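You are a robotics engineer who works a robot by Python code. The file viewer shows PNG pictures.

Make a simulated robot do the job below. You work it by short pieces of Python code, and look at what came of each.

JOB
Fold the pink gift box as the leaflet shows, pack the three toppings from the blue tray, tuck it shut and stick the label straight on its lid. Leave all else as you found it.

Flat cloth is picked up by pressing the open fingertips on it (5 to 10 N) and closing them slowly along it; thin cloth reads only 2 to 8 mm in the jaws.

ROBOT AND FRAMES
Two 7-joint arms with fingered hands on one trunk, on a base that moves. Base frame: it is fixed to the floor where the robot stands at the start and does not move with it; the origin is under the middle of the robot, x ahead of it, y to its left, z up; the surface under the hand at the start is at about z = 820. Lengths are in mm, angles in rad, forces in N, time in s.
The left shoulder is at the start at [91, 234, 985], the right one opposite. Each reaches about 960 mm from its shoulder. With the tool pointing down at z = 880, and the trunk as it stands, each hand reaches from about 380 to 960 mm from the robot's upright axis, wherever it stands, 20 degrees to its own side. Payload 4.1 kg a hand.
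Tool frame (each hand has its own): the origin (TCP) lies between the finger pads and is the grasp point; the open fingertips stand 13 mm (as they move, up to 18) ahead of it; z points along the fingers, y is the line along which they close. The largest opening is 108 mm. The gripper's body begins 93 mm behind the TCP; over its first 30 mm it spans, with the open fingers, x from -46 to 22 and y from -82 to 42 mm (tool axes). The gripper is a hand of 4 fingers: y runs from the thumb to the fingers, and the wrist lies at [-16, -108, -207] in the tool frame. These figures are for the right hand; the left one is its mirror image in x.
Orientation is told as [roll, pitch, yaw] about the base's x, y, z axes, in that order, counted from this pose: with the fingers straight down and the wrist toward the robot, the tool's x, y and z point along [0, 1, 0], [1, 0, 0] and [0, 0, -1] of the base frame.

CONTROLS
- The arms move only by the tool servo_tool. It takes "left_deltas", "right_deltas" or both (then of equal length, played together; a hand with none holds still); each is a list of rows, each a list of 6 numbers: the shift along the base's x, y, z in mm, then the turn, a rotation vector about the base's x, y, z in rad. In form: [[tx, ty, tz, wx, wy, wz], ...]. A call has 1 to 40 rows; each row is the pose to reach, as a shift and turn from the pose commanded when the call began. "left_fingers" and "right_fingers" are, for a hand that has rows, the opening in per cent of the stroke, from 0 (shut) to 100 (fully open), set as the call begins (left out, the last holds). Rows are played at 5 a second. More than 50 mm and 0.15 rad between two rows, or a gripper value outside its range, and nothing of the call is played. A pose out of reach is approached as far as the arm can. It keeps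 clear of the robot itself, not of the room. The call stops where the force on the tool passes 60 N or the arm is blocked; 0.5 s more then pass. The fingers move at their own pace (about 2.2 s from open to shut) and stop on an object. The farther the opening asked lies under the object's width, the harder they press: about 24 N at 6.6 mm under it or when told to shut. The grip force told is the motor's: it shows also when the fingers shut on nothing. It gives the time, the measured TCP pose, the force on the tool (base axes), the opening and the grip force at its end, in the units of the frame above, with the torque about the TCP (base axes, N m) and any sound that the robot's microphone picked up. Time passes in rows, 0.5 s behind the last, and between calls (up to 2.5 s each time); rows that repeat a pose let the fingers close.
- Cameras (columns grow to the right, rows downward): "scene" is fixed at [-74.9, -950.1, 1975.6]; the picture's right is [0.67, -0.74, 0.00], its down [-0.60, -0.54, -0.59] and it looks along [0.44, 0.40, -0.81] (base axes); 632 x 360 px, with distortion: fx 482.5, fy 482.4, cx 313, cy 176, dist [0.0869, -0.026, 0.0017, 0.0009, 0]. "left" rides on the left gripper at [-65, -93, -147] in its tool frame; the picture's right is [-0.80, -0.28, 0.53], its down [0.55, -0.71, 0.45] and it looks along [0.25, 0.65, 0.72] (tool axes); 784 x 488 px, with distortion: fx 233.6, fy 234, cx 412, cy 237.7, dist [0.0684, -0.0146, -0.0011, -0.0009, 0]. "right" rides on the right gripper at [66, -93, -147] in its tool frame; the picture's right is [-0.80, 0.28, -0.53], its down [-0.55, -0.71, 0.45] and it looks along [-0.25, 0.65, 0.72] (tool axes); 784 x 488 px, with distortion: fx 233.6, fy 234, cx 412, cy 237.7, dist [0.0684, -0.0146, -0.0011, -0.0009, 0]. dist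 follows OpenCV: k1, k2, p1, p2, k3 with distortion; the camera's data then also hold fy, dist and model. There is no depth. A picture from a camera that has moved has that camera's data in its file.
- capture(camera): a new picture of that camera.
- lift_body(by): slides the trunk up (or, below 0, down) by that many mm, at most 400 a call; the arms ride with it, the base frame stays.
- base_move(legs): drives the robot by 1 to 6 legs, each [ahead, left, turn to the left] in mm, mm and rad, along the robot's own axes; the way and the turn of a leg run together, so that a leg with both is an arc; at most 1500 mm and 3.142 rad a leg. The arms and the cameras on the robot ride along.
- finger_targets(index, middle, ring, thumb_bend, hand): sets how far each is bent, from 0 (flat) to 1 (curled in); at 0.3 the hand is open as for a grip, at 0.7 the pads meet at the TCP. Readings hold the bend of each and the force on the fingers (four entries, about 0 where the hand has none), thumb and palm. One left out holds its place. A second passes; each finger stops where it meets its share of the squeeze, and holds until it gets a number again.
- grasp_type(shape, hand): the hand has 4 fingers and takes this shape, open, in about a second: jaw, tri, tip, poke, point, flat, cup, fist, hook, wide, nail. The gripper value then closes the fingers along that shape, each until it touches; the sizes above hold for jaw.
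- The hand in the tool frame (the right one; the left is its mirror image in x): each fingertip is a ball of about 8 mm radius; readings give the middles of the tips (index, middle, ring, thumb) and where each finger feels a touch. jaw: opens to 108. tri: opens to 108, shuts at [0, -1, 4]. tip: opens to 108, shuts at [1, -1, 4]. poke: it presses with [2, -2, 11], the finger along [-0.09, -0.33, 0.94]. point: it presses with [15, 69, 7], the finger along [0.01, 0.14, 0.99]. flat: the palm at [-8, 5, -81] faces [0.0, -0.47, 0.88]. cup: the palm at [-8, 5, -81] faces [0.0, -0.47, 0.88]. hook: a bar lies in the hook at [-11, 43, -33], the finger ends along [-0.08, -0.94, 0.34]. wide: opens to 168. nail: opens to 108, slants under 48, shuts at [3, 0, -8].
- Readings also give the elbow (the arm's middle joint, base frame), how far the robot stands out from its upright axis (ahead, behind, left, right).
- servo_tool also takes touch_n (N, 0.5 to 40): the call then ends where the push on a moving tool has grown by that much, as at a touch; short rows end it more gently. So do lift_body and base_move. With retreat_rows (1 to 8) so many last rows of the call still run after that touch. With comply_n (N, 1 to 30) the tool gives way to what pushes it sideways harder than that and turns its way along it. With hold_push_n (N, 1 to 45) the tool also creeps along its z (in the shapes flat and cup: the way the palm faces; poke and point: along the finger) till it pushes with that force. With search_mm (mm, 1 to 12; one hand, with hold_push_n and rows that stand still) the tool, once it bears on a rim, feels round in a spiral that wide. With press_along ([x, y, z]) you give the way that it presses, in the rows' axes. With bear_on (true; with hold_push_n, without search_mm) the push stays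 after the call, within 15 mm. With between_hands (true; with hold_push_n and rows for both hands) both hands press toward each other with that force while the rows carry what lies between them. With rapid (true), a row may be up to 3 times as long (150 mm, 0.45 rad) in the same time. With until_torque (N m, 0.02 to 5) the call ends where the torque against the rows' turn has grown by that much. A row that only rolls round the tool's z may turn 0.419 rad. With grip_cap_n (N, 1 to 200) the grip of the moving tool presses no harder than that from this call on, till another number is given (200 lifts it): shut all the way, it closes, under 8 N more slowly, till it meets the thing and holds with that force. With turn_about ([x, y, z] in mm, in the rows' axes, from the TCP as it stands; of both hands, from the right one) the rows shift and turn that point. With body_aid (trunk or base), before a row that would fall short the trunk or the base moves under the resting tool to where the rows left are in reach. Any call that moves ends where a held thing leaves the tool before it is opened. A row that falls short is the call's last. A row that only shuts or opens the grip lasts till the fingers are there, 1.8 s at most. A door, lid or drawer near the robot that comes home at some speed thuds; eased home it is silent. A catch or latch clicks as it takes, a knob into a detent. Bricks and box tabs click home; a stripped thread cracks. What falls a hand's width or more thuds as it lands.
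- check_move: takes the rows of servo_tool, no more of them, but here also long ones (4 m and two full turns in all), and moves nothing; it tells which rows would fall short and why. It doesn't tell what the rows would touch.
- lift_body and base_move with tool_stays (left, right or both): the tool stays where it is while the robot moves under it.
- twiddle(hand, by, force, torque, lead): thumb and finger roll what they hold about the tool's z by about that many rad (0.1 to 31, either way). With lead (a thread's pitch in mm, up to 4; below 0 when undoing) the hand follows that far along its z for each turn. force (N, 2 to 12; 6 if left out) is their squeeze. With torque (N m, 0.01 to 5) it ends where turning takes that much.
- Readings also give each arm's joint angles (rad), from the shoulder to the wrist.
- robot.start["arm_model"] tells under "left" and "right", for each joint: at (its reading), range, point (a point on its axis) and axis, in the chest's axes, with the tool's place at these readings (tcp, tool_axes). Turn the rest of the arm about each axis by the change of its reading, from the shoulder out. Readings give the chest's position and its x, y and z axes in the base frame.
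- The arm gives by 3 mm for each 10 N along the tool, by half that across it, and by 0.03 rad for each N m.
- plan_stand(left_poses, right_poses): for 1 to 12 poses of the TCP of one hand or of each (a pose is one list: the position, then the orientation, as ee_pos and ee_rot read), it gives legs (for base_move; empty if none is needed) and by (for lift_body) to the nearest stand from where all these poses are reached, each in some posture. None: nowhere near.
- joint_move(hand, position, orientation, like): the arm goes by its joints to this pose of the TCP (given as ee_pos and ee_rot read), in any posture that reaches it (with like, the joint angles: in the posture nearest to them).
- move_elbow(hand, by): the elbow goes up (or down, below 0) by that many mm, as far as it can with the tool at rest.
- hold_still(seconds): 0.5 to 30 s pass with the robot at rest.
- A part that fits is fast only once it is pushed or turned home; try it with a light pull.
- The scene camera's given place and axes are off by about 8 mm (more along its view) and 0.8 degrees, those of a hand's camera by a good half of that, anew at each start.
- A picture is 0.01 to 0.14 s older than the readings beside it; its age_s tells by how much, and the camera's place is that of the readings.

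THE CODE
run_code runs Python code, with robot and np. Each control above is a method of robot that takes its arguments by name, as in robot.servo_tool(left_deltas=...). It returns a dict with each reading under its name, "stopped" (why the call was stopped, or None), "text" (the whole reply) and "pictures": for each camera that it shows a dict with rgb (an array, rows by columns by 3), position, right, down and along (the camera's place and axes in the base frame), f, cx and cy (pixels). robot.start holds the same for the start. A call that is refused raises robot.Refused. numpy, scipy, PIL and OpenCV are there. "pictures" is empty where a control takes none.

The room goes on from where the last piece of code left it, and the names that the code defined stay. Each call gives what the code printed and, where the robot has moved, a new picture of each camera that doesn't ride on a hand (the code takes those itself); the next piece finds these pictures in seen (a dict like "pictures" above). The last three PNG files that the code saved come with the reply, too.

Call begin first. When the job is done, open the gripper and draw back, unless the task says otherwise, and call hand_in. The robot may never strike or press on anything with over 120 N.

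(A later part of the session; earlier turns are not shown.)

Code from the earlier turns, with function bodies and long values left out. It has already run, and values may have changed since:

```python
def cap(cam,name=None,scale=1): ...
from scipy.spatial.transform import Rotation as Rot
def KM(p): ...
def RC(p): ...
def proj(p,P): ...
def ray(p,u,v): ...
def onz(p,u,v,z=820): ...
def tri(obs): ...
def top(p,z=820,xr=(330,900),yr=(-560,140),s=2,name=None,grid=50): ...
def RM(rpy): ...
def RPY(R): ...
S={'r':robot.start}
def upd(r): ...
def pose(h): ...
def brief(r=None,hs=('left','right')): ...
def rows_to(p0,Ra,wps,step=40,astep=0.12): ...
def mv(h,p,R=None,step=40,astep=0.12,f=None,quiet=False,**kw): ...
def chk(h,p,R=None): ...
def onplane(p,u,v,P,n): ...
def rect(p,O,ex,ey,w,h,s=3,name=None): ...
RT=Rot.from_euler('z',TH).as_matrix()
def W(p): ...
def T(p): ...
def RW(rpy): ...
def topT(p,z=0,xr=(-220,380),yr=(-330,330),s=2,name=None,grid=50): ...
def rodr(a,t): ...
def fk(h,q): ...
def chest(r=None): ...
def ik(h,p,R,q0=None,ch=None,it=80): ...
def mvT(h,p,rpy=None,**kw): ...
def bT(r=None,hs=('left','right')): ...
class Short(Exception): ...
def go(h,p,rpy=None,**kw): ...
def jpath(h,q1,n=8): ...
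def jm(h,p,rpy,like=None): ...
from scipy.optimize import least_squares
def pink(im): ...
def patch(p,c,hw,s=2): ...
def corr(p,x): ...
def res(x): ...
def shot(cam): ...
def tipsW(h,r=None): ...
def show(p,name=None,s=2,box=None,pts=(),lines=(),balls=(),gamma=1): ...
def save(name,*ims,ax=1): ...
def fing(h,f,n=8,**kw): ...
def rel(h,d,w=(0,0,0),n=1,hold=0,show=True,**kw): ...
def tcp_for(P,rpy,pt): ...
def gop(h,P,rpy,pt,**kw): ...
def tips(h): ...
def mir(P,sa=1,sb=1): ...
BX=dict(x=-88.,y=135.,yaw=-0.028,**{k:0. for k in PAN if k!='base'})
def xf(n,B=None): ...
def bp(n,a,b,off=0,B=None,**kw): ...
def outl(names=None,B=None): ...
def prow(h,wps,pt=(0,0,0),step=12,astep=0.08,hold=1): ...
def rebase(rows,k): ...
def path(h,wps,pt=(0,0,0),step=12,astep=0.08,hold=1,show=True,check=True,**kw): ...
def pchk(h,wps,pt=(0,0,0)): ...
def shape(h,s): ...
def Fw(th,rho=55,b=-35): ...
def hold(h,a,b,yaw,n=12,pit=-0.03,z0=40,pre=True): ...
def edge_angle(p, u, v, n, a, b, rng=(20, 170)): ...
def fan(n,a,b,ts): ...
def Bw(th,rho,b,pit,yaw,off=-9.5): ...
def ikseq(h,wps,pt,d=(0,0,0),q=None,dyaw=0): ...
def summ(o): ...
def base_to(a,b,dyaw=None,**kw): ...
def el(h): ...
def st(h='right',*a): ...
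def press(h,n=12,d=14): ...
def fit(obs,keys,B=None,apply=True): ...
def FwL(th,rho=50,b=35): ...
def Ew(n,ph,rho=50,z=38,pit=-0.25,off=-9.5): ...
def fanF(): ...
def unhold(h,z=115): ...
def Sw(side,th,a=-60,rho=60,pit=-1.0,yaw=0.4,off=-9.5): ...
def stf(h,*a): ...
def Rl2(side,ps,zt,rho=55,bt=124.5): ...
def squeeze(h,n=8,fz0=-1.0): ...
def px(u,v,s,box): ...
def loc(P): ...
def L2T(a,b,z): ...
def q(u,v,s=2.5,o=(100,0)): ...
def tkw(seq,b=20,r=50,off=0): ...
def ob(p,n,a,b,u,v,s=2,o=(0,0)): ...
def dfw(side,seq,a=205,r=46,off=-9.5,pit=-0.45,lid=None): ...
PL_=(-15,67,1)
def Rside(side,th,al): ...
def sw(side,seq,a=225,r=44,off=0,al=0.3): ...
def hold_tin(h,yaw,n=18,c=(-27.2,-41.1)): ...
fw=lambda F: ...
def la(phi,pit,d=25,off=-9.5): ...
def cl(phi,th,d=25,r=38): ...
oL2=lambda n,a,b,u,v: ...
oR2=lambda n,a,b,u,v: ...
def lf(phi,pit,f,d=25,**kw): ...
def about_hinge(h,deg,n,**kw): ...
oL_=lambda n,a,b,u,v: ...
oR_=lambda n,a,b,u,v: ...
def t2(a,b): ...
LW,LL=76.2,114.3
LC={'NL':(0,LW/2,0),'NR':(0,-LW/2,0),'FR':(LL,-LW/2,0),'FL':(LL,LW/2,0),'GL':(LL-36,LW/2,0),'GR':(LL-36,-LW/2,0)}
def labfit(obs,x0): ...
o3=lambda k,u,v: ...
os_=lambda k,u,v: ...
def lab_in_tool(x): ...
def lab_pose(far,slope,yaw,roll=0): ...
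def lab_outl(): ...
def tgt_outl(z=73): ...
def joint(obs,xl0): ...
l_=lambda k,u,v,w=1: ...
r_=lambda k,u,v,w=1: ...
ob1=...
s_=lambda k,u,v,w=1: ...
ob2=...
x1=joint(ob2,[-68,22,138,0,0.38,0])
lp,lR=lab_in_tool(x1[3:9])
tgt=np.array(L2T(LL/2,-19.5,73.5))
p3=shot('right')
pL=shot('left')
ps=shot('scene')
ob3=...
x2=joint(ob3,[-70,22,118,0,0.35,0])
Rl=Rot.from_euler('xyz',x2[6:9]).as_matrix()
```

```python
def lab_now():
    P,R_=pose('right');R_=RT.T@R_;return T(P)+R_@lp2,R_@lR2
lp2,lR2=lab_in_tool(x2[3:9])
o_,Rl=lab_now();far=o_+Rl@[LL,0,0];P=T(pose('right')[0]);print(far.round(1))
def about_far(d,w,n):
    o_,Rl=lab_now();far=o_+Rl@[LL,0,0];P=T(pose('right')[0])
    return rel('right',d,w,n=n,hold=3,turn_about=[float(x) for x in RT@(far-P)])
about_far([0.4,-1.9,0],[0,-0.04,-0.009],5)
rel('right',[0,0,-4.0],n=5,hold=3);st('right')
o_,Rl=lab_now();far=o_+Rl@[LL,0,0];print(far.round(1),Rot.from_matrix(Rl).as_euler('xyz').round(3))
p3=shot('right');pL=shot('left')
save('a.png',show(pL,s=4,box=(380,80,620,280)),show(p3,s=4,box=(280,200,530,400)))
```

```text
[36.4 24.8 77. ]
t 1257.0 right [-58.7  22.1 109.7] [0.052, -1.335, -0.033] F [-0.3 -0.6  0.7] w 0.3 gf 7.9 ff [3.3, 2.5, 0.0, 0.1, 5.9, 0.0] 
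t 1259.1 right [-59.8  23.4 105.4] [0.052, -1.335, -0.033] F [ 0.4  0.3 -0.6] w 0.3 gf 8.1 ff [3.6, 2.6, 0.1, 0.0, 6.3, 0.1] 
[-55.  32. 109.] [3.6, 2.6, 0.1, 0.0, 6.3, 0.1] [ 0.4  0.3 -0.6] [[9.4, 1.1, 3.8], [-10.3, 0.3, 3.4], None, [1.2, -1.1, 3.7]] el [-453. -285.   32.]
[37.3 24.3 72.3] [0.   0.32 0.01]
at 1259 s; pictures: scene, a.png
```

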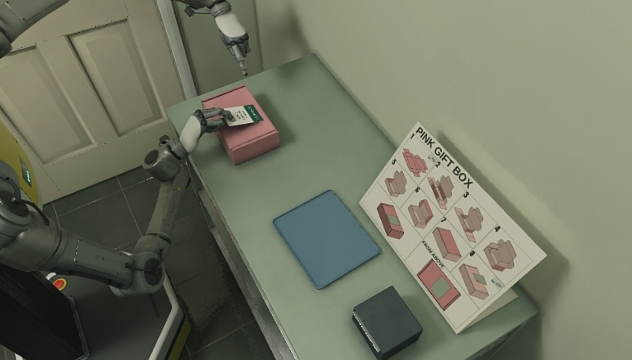

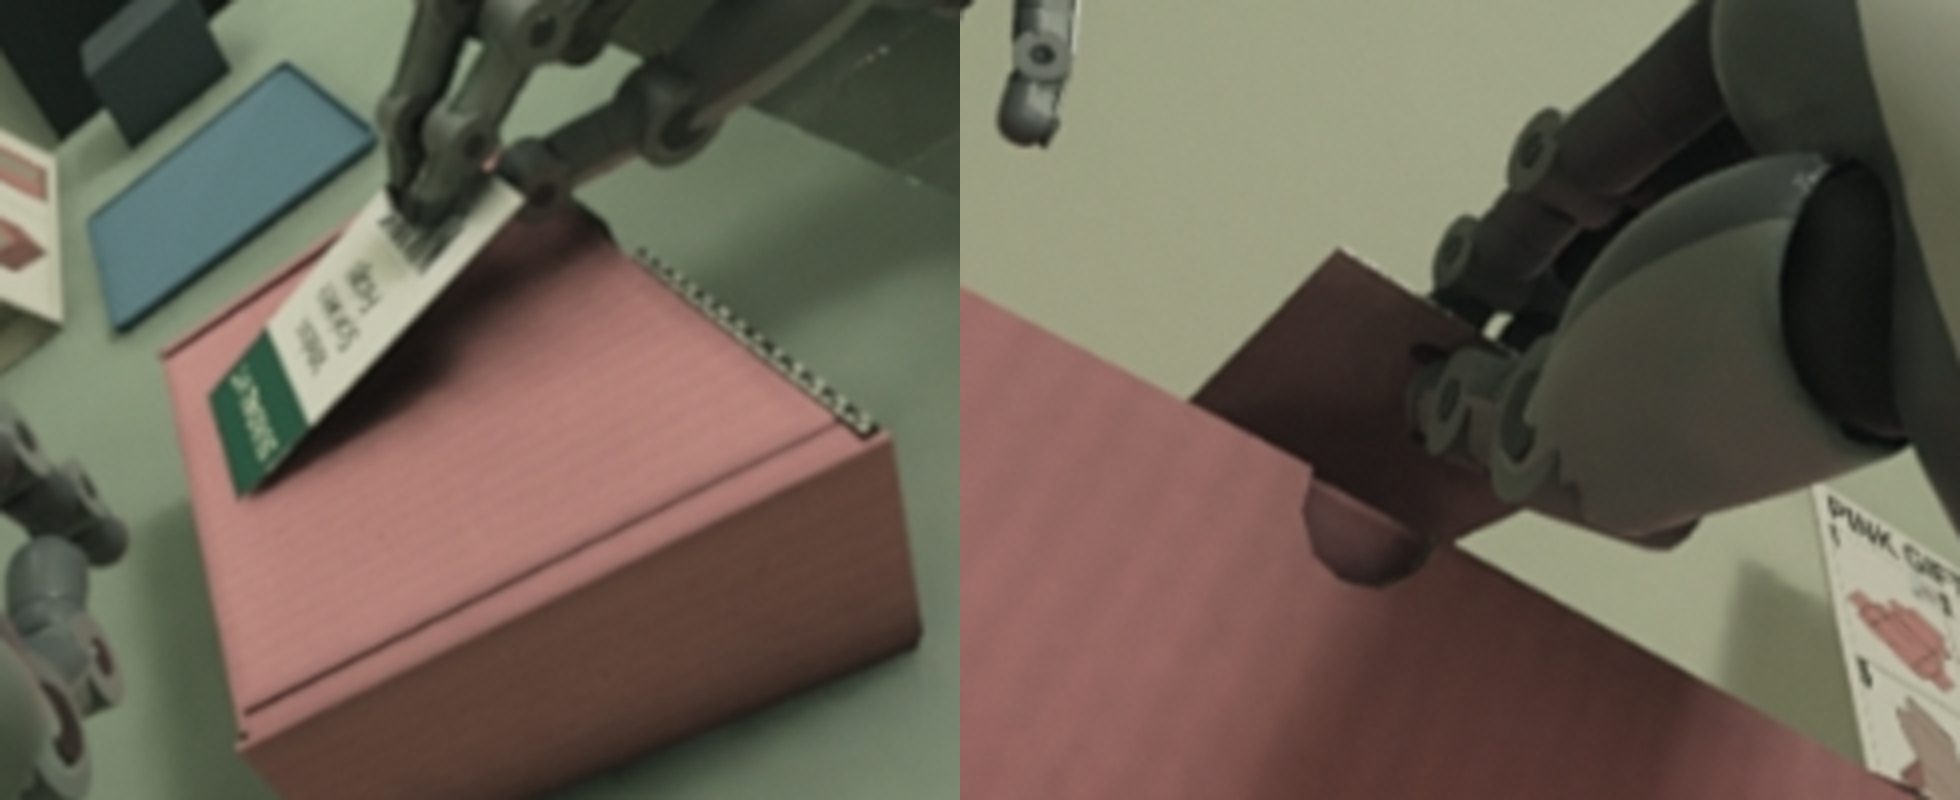

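```python
rpl=[0,-0.2,-1.45]
path('left',[([45,60,115],rpl),([31.5,24,98],rpl)],pt=PL_,step=10,hold=4);st('left')
P=tips('left')[0]
rel('left',[31.5-P[0],24-P[1],88-P[2]],n=4,hold=2,show=False);st('left')
for i in range(12):
    r=rel('left',[0,0,-1.0],n=1,hold=1,show=False);st('left',i)
    if r['left_finger forces'][0]>1.4: break
st('right')
p3=shot('right');pL=shot('left');ps=shot('scene')
save('a.png',show(pL,s=4,box=(380,80,620,330)),show(ps,s=10,box=(190,70,290,170)))
```

```text
t 1263.0 left [37.1 90.4 85.7] [0.001, -0.196, -1.447] F [ 0.4  0.2 -0.1] w 103.6 gf 0.1 ff [0.1, 0.0, 0.0, 0.0, 0.0, 0.0] 
[31. 23. 99.] [0.1, 0.0, 0.0, 0.0, 0.0, 0.0] [ 0.4  0.2 -0.1] None el [-250.  368.  412.]
[32. 24. 89.] [0.0, 0.1, 0.0, 0.0, 0.0, 0.0] [0.7 0.3 0.3] None el [-247.  368.  403.]
0 [33. 25. 88.] [0.0, 0.0, 0.0, 0.0, 0.0, 0.0] [-0.4  0.4  0.3] None el [-248.  365.  402.]
1 [31. 25. 86.] [0.1, 0.0, 0.0, 0.0, 0.1, 0.0] [ 0.3 -0.   0.2] None el [-247.  368.  404.]
2 [32. 26. 86.] [0.0, 0.1, 0.1, 0.0, 0.0, 0.0] [0.  0.2 0.5] None el [-246.  366.  402.]
3 [31. 25. 85.] [0.3, 0.0, 0.0, 0.0, 0.1, 0.1] [-0.1  0.5 -0.8] [[-17.2, 65.7, 7.0], None, None, None] el [-250.  367.  402.]
4 [32. 25. 84.] [1.0, 0.0, 0.1, 0.0, 0.1, 0.1] [-0.1  0.9  1.3] [[-17.1, 66.4, 5.4], None, None, None] el [-248.  369.  402.]
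5 [32. 24. 84.] [1.2, 0.1, 0.0, 0.0, 0.0, 0.1] [ 0.6 -0.   0.8] [[-16.8, 68.0, 4.8], None, None, None] el [-247.  368.  399.]
6 [32. 24. 83.] [2.0, 0.0, 0.1, 0.0, 0.0, 0.0] [-0.6  0.2  2.3] [[-16.5, 65.6, 4.8], None, None, None] el [-247.  365.  399.]
[-55.  32. 110.] [3.3, 2.5, 0.1, 0.0, 6.3, 0.0] [-1.1  0.3  0.5] [[9.8, 0.3, 3.8], [-9.5, 0.5, 3.9], None, [0.8, -0.9, 4.4]] el [-453. -285.   32.]
at 1271 s; pictures: scene, a.png
```

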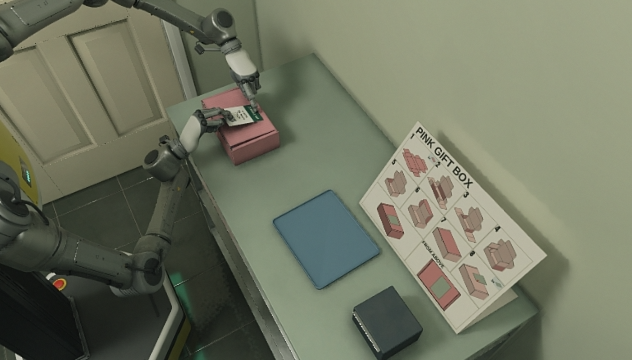

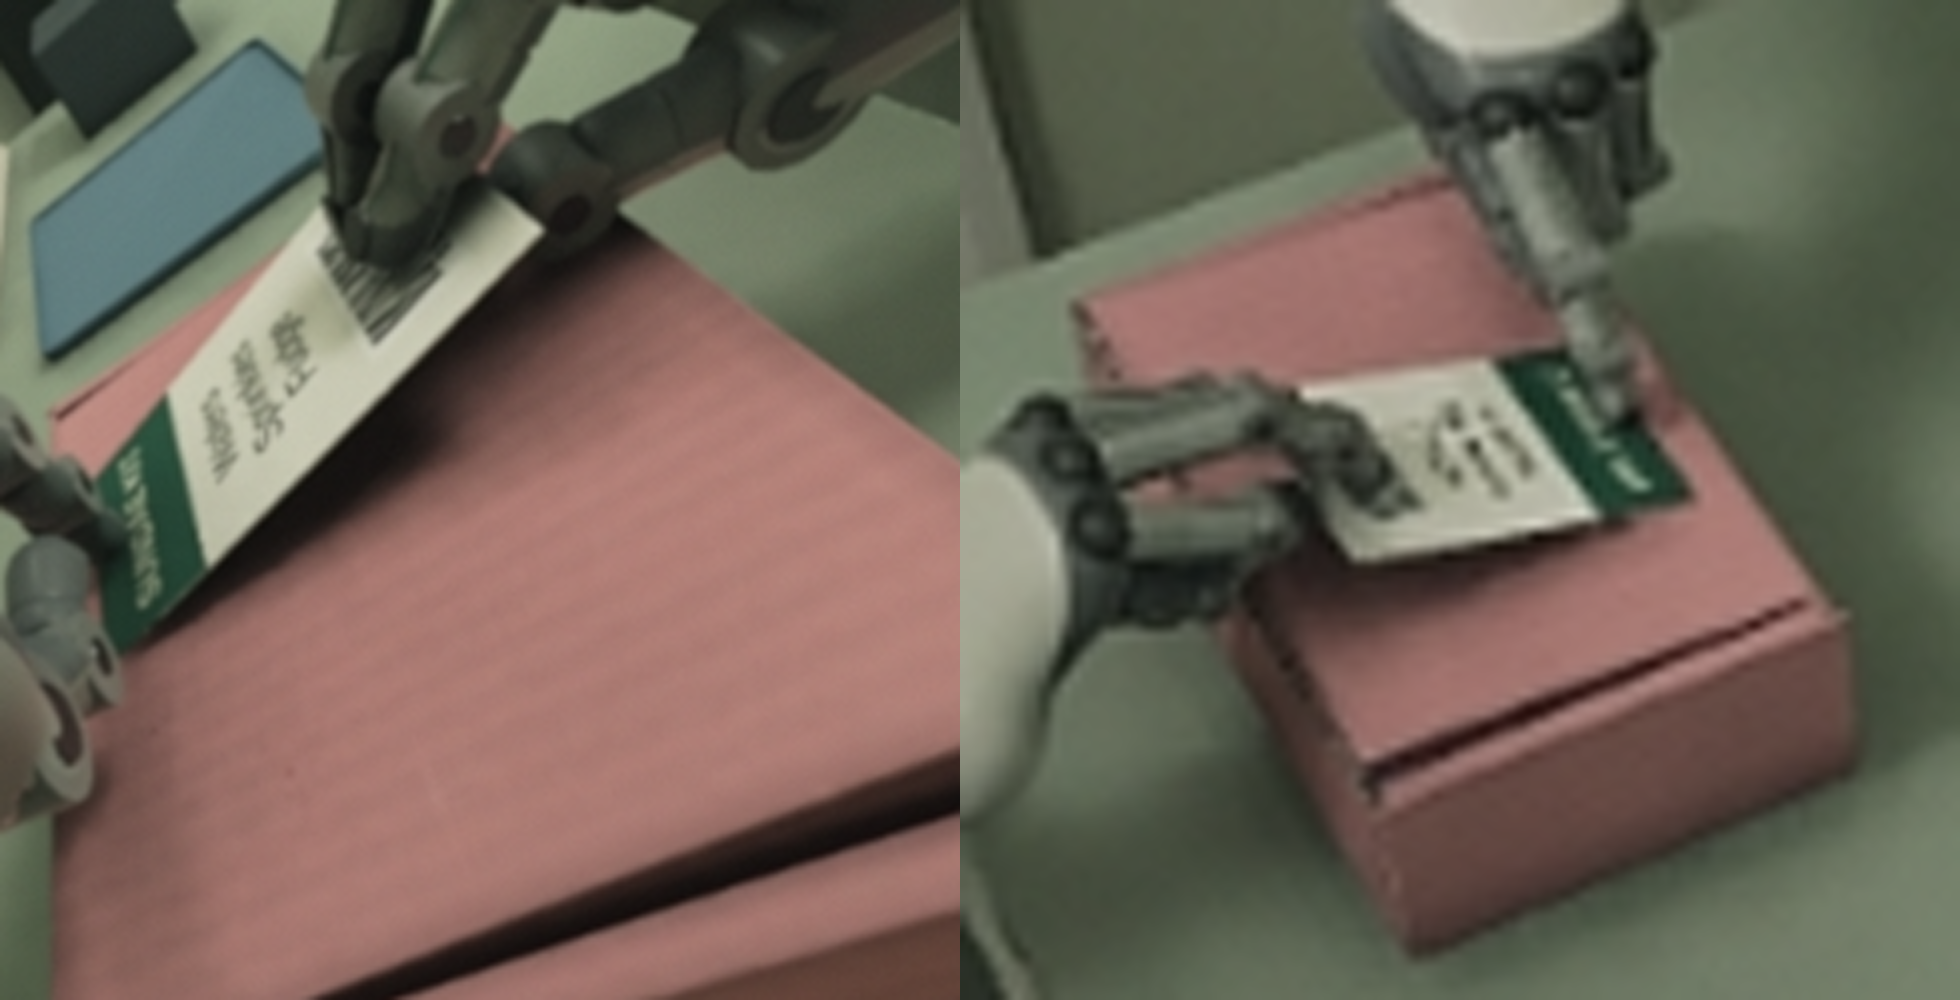

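```python
show(p3,'b.png',s=3,box=(100,130,560,488))
print(S['r']['right_bend'],S['r']['right_moment'],S['r']['right_mean force'])
r=upd(robot.finger_targets(index=0.55,middle=0.55,hand='right'));print(r['right_bend'],r['right_fingertips']);st('right');st('left')
p3=shot('right');pL=shot('left');ps=shot('scene')
save('a.png',show(pL,s=4,box=(380,80,620,330)),show(ps,s=10,box=(190,70,290,170)))
```

```text
Traceback (most recent call last):
  File "code176", line 2, in <module>
    print(S['r']['right_bend'],S['r']['right_moment'],S['r']['right_mean force'])
                                                      ~~~~~~^^^^^^^^^^^^^^^^^^^^
KeyError: 'right_mean force'
at 1271 s; pictures: b.png
```

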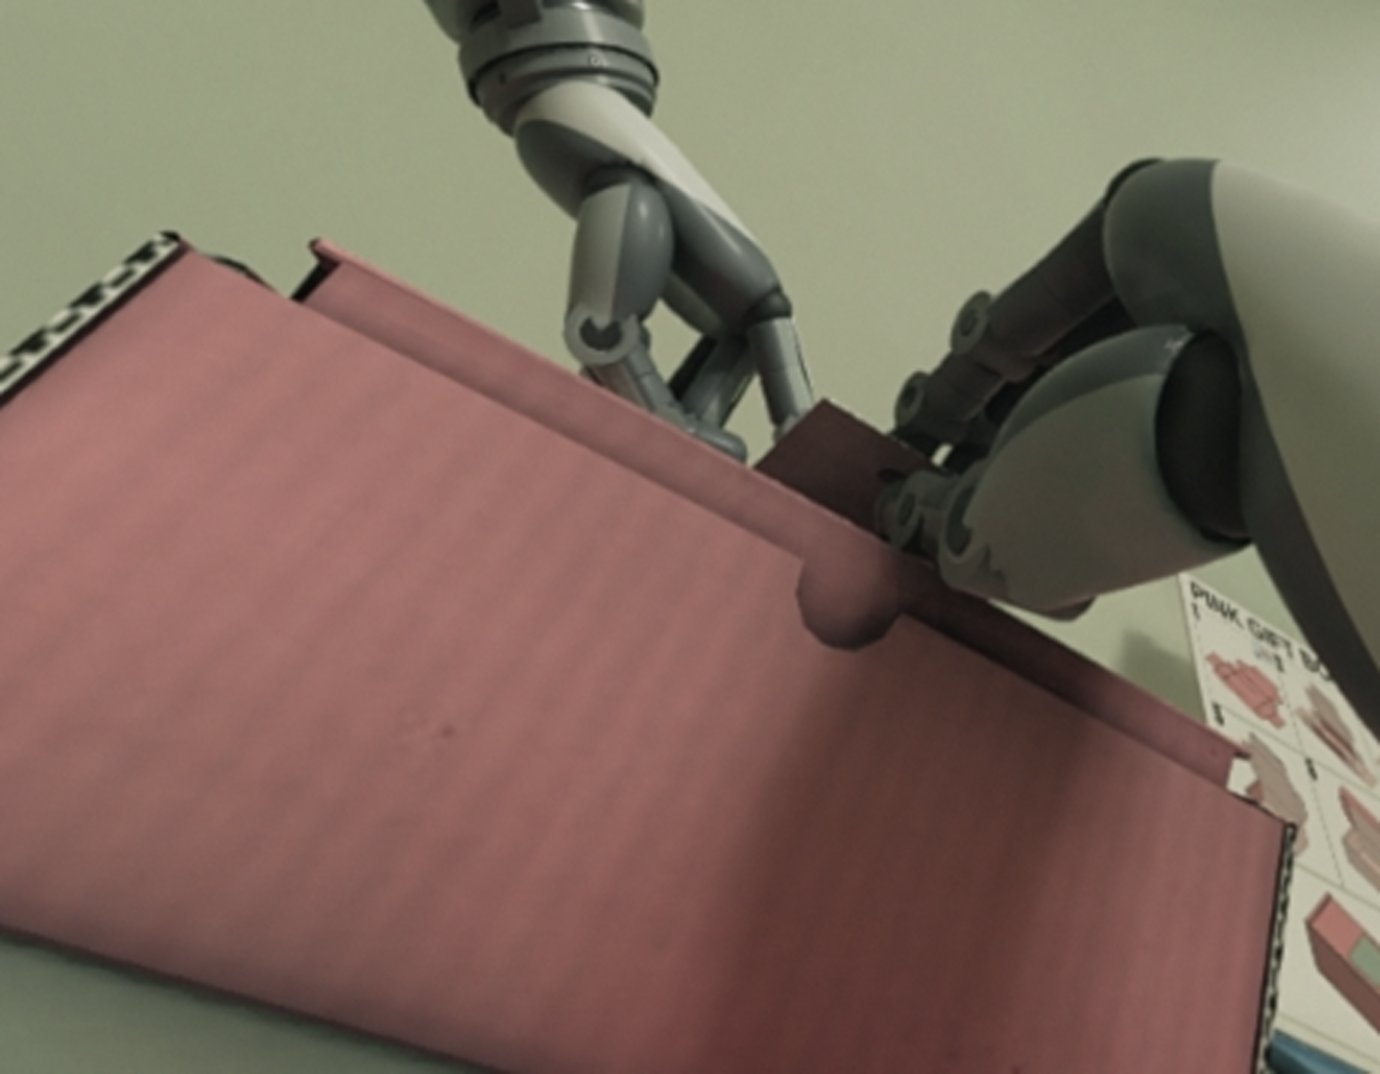

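```python
r=upd(robot.hold_still(seconds=1.0));print({k:v for k,v in r.items() if 'mean' in k or 'moment' in k or 'bend' in k})
r=upd(robot.finger_targets(index=0.55,middle=0.55,hand='right'));print(r['right_bend'],r['right_fingertips']);st('right');st('left')
p3=shot('right');pL=shot('left');ps=shot('scene')
save('a.png',show(pL,s=4,box=(380,80,620,330)),show(ps,s=10,box=(190,70,290,170)));show(p3,'b.png',s=3,box=(100,130,560,488));
```

```text
{'left_mean force': [0.37, 0.36, 2.57], 'left_moment': [-0.25, 0.06, 0.04], 'left_bend': [0.27, 0.99, 1.0, 0.99], 'right_mean force': [-0.27, -0.2, -0.12], 'right_moment': [0.0, -0.02, 0.01], 'right_bend': [0.7, 0.7, 1.0, 0.7]}
[0.65, 0.64, 1.0, 0.7] [[7.8, 13.8, 4.5], [-9.5, 16.1, 2.8], [-26.7, -3.6, -70.7], [1.1, -6.6, 4.8]]
[-52.  31. 118.] [0.1, 0.0, 0.1, 0.0, 0.3, 0.0] [-0.4 -0.4  0.1] None el [-453. -285.   32.]
[32. 24. 84.] [3.1, 0.0, 0.0, 0.1, 0.0, 0.1] [ 0.3 -1.2  4.5] [[-17.2, 66.8, 5.2], None, None, None] el [-247.  365.  399.]
at 1273 s; pictures: scene, a.png, b.png
```

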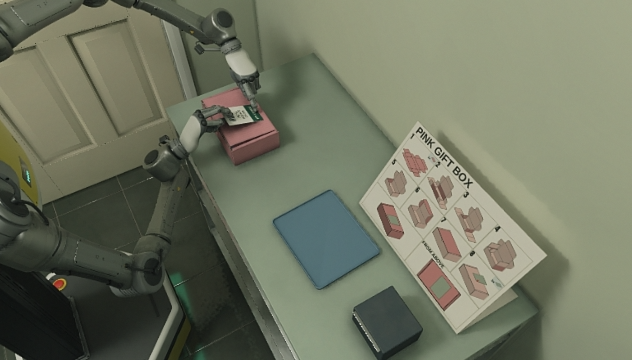

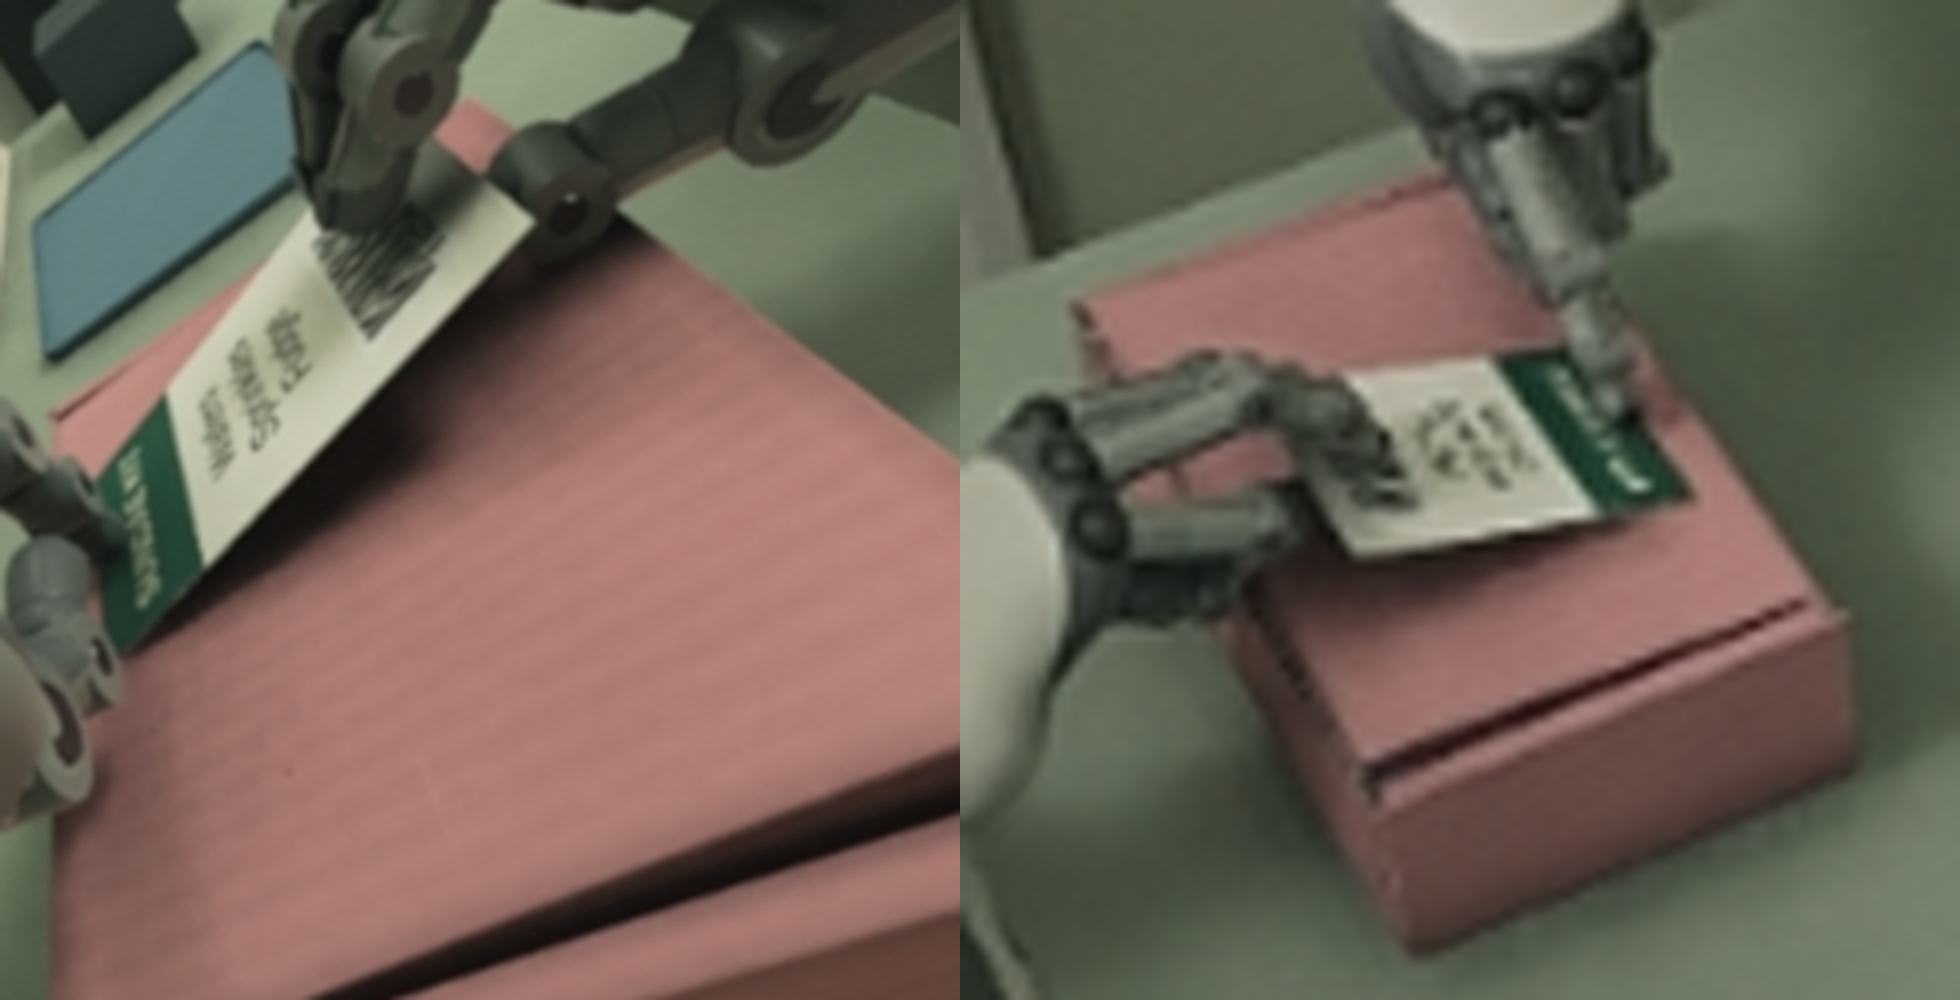

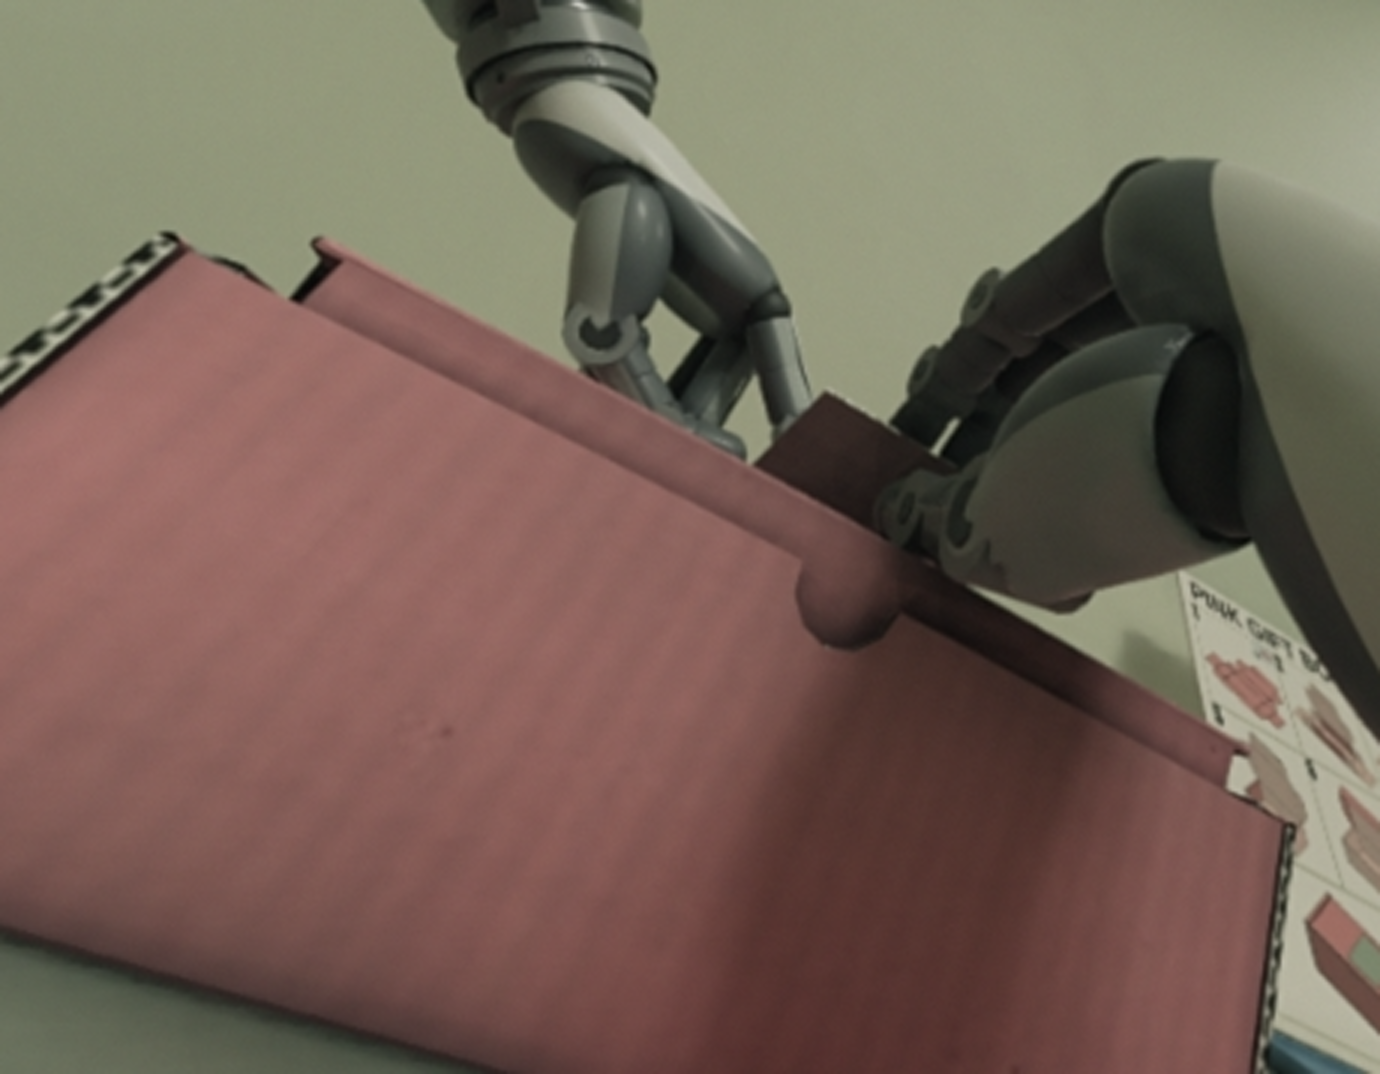

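```python
for d in ([-6,0,0.5],[-7,0,0.5],[-7,0,0.5]):
    r=rel('right',d,n=5,hold=1,show=False);stf('right');print(r['stopped'],r['left_finger forces'])
p3=shot('right');pL=shot('left');ps=shot('scene')
save('a.png',show(pL,s=4,box=(380,80,620,330)),show(ps,s=10,box=(190,70,290,170)));show(p3,'b.png',s=3,box=(100,130,560,488));
```

```text
[[-58.0, 16.0, 129.0], [-64.0, 25.0, 98.0]] w 18.5 [0.0, 0.0, 0.1, 0.0, 0.4, 0.0] [ 0.1  0.  -0.3] []
None [3.4, 0.1, 0.1, 0.0, 0.0, 0.0]
[[-63.0, 14.0, 129.0], [-70.0, 23.0, 98.0]] w 18.5 [0.0, 0.0, 0.1, 0.0, 0.3, 0.0] [-0.6 -0.4  0.1] []
None [3.0, 0.0, 0.0, 0.0, 0.1, 0.0]
[[-69.0, 14.0, 131.0], [-75.0, 23.0, 100.0]] w 18.5 [0.1, 0.1, 0.0, 0.0, 0.2, 0.0] [0.4 0.2 0.4] []
None [3.5, 0.0, 0.1, 0.0, 0.0, 0.1]
at 1277 s; pictures: scene, a.png, b.png
```

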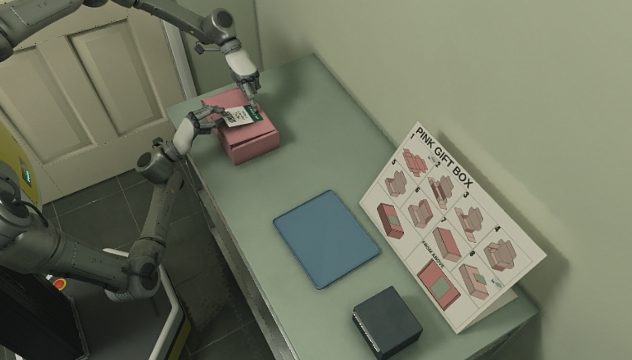

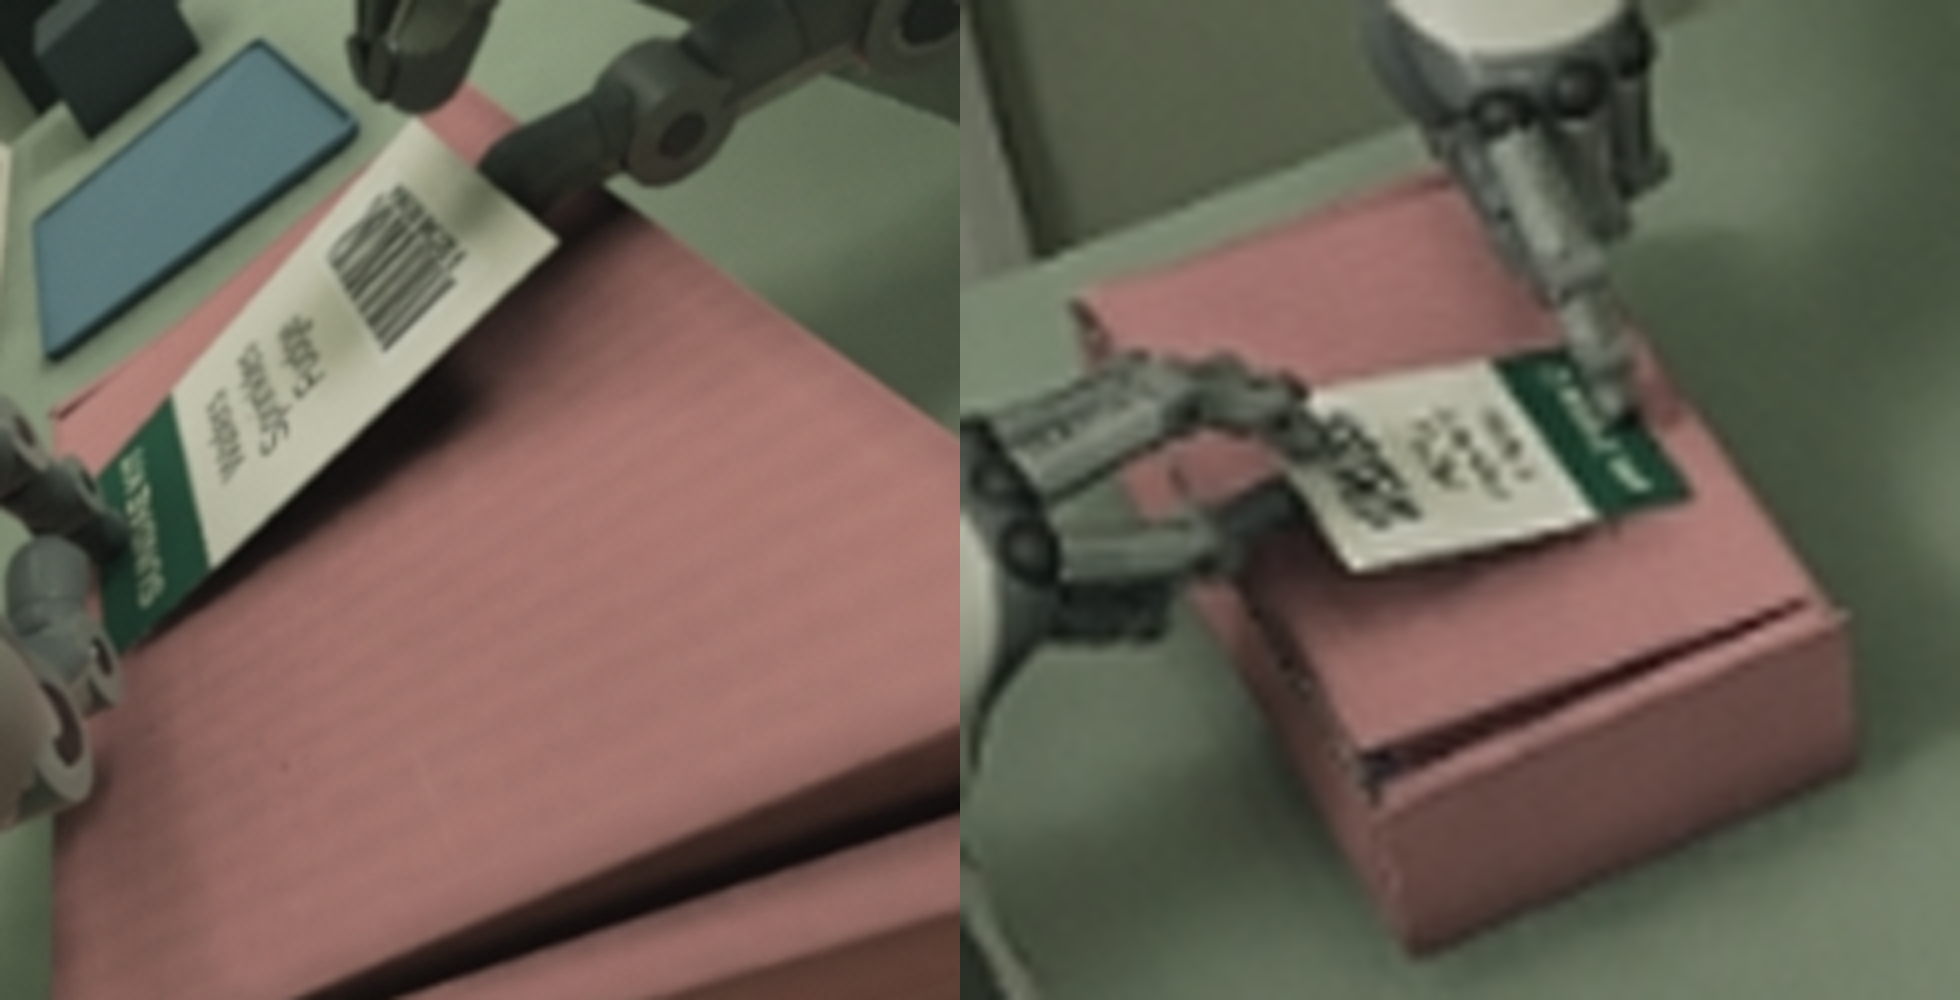

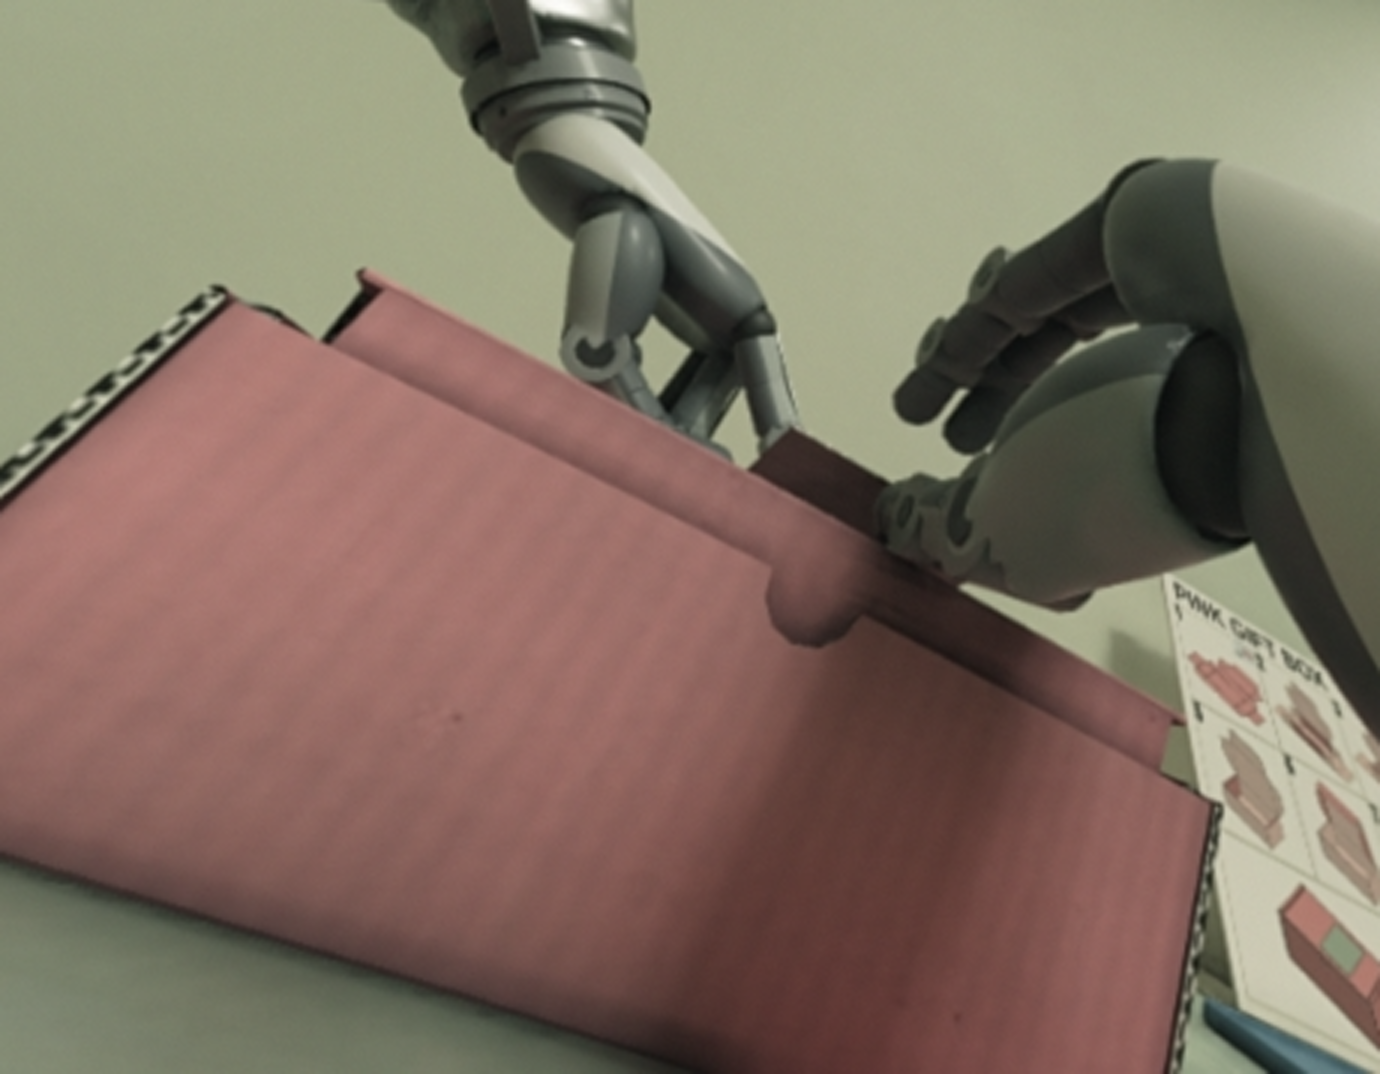

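```python
import inspect
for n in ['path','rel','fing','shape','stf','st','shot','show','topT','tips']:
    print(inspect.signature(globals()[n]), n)
pl=shot('left'); pr=shot('right')
st('left'); st('right')
print(tips('left')); print(tips('right'))
show(pl,'l.png',s=1.5); show(pr,'r.png',s=1.5)
```

```text
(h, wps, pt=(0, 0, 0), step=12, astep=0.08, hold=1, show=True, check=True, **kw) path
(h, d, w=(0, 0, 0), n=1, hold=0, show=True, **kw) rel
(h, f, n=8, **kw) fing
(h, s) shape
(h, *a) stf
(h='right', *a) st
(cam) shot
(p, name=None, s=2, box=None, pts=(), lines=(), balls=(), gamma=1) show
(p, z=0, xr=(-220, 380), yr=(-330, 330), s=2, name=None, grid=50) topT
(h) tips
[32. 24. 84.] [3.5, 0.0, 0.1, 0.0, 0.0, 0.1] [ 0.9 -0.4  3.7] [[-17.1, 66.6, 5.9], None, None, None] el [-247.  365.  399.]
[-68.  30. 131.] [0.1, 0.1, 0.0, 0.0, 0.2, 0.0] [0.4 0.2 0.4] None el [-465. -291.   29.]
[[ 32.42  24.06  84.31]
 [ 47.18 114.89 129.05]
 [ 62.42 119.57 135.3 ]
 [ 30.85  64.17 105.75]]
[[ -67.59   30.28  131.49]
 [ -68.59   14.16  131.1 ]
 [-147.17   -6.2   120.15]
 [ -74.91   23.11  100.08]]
at 1277 s; pictures: l.png, r.png
```

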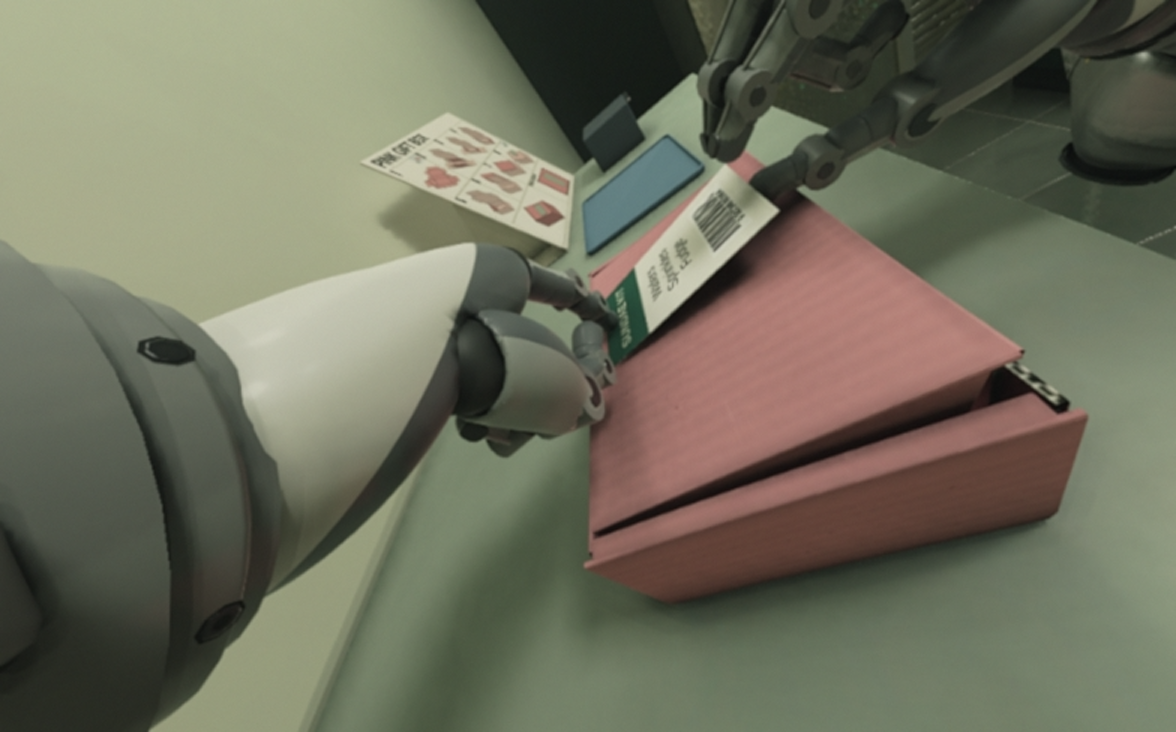

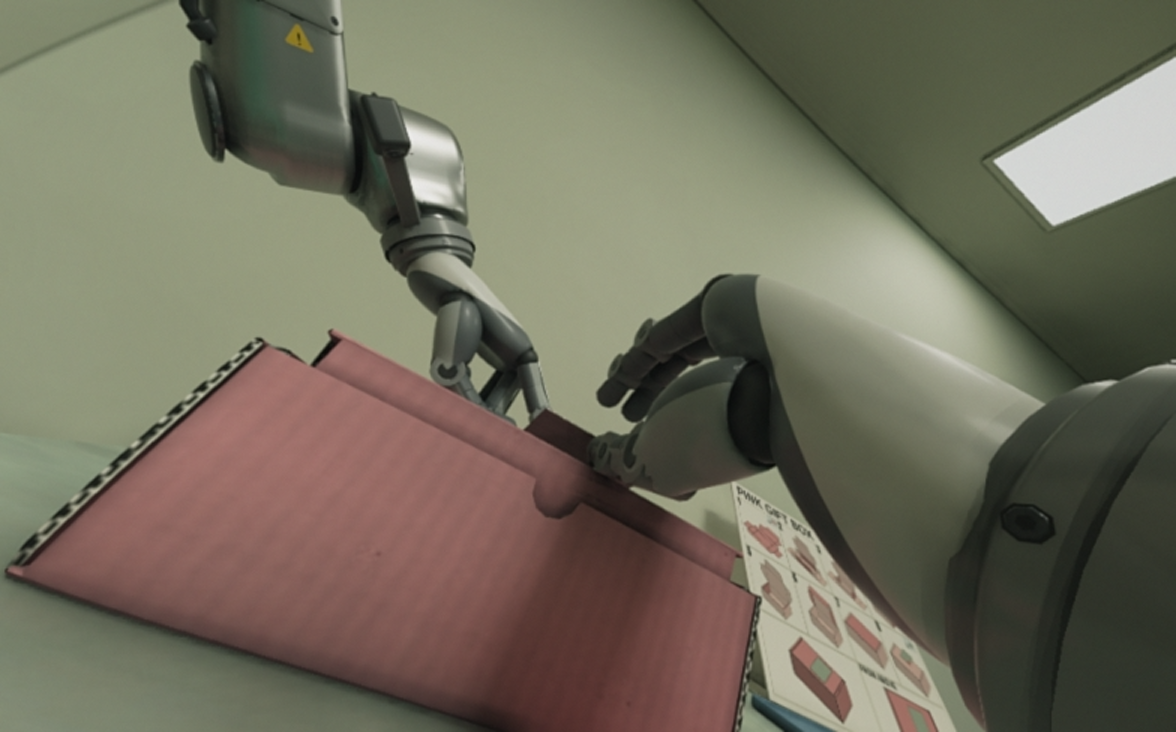

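```python
print(pose('right')); print(pose('left'))
```

```text
(array([ 462.9, -111.3,  927.6]), array([[ 0.29,  0.22,  0.93],
       [ 0.96, -0.08, -0.28],
       [ 0.01,  0.97, -0.23]]))
(array([595.6, -79.2, 890.7]), array([[ 0.98, -0.18, -0.04],
       [-0.18, -0.96, -0.2 ],
       [-0.  ,  0.2 , -0.98]]))
at 1277 s; pictures: none, as the robot has not moved
```

```python
def st2(h,*a):
    r=S['r'];print(*a,'t',r.get('time'),tips(h)[[0,3]].round(1).tolist(),r[h+'_finger forces'],(np.array(r[h+'_contact_force'])@RT).round(1),r['stopped'],[l for l in r['text'].split('\n') if any(k in l.lower() for k in('click','sound','heard'))])
for i in range(3):
    rel('right',(-4,0,0.7),n=3,hold=1,show=False); st2('right'); st2('left')
pl=shot('left'); pr=shot('right')
show(pl,'l.png',s=1.5); show(pr,'r.png',s=1.5)
```

```text
t None [[-72.9, 30.5, 132.2], [-80.2, 23.3, 100.8]] [0.0, 0.0, 0.1, 0.1, 0.7, 0.0] [-0.9  0.5 -0.3] None []
t None [[31.9, 26.6, 83.8], [30.6, 64.2, 105.7]] [3.1, 0.0, 0.1, 0.1, 0.0, 0.0] [ 1.5 -0.1  2.8] None []
t None [[-77.4, 30.6, 135.2], [-85.6, 22.8, 101.2]] [0.0, 0.0, 0.0, 0.1, 0.0, 0.0] [-0.5  0.   0.5] None []
t None [[31.3, 25.3, 82.9], [30.0, 62.8, 104.8]] [2.1, 0.1, 0.1, 0.1, 0.1, 0.0] [-0.1 -1.3  1.5] None []
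t None [[-80.7, 30.8, 135.9], [-90.5, 23.1, 102.3]] [0.0, 0.1, 0.0, 0.0, 0.0, 0.0] [ 0.5  0.1 -0.3] None []
t None [[31.1, 25.1, 82.8], [29.8, 62.7, 104.8]] [1.9, 0.1, 0.0, 0.1, 0.0, 0.0] [-0.1 -0.9  2.5] None []
at 1280 s; pictures: scene, l.png, r.png
```

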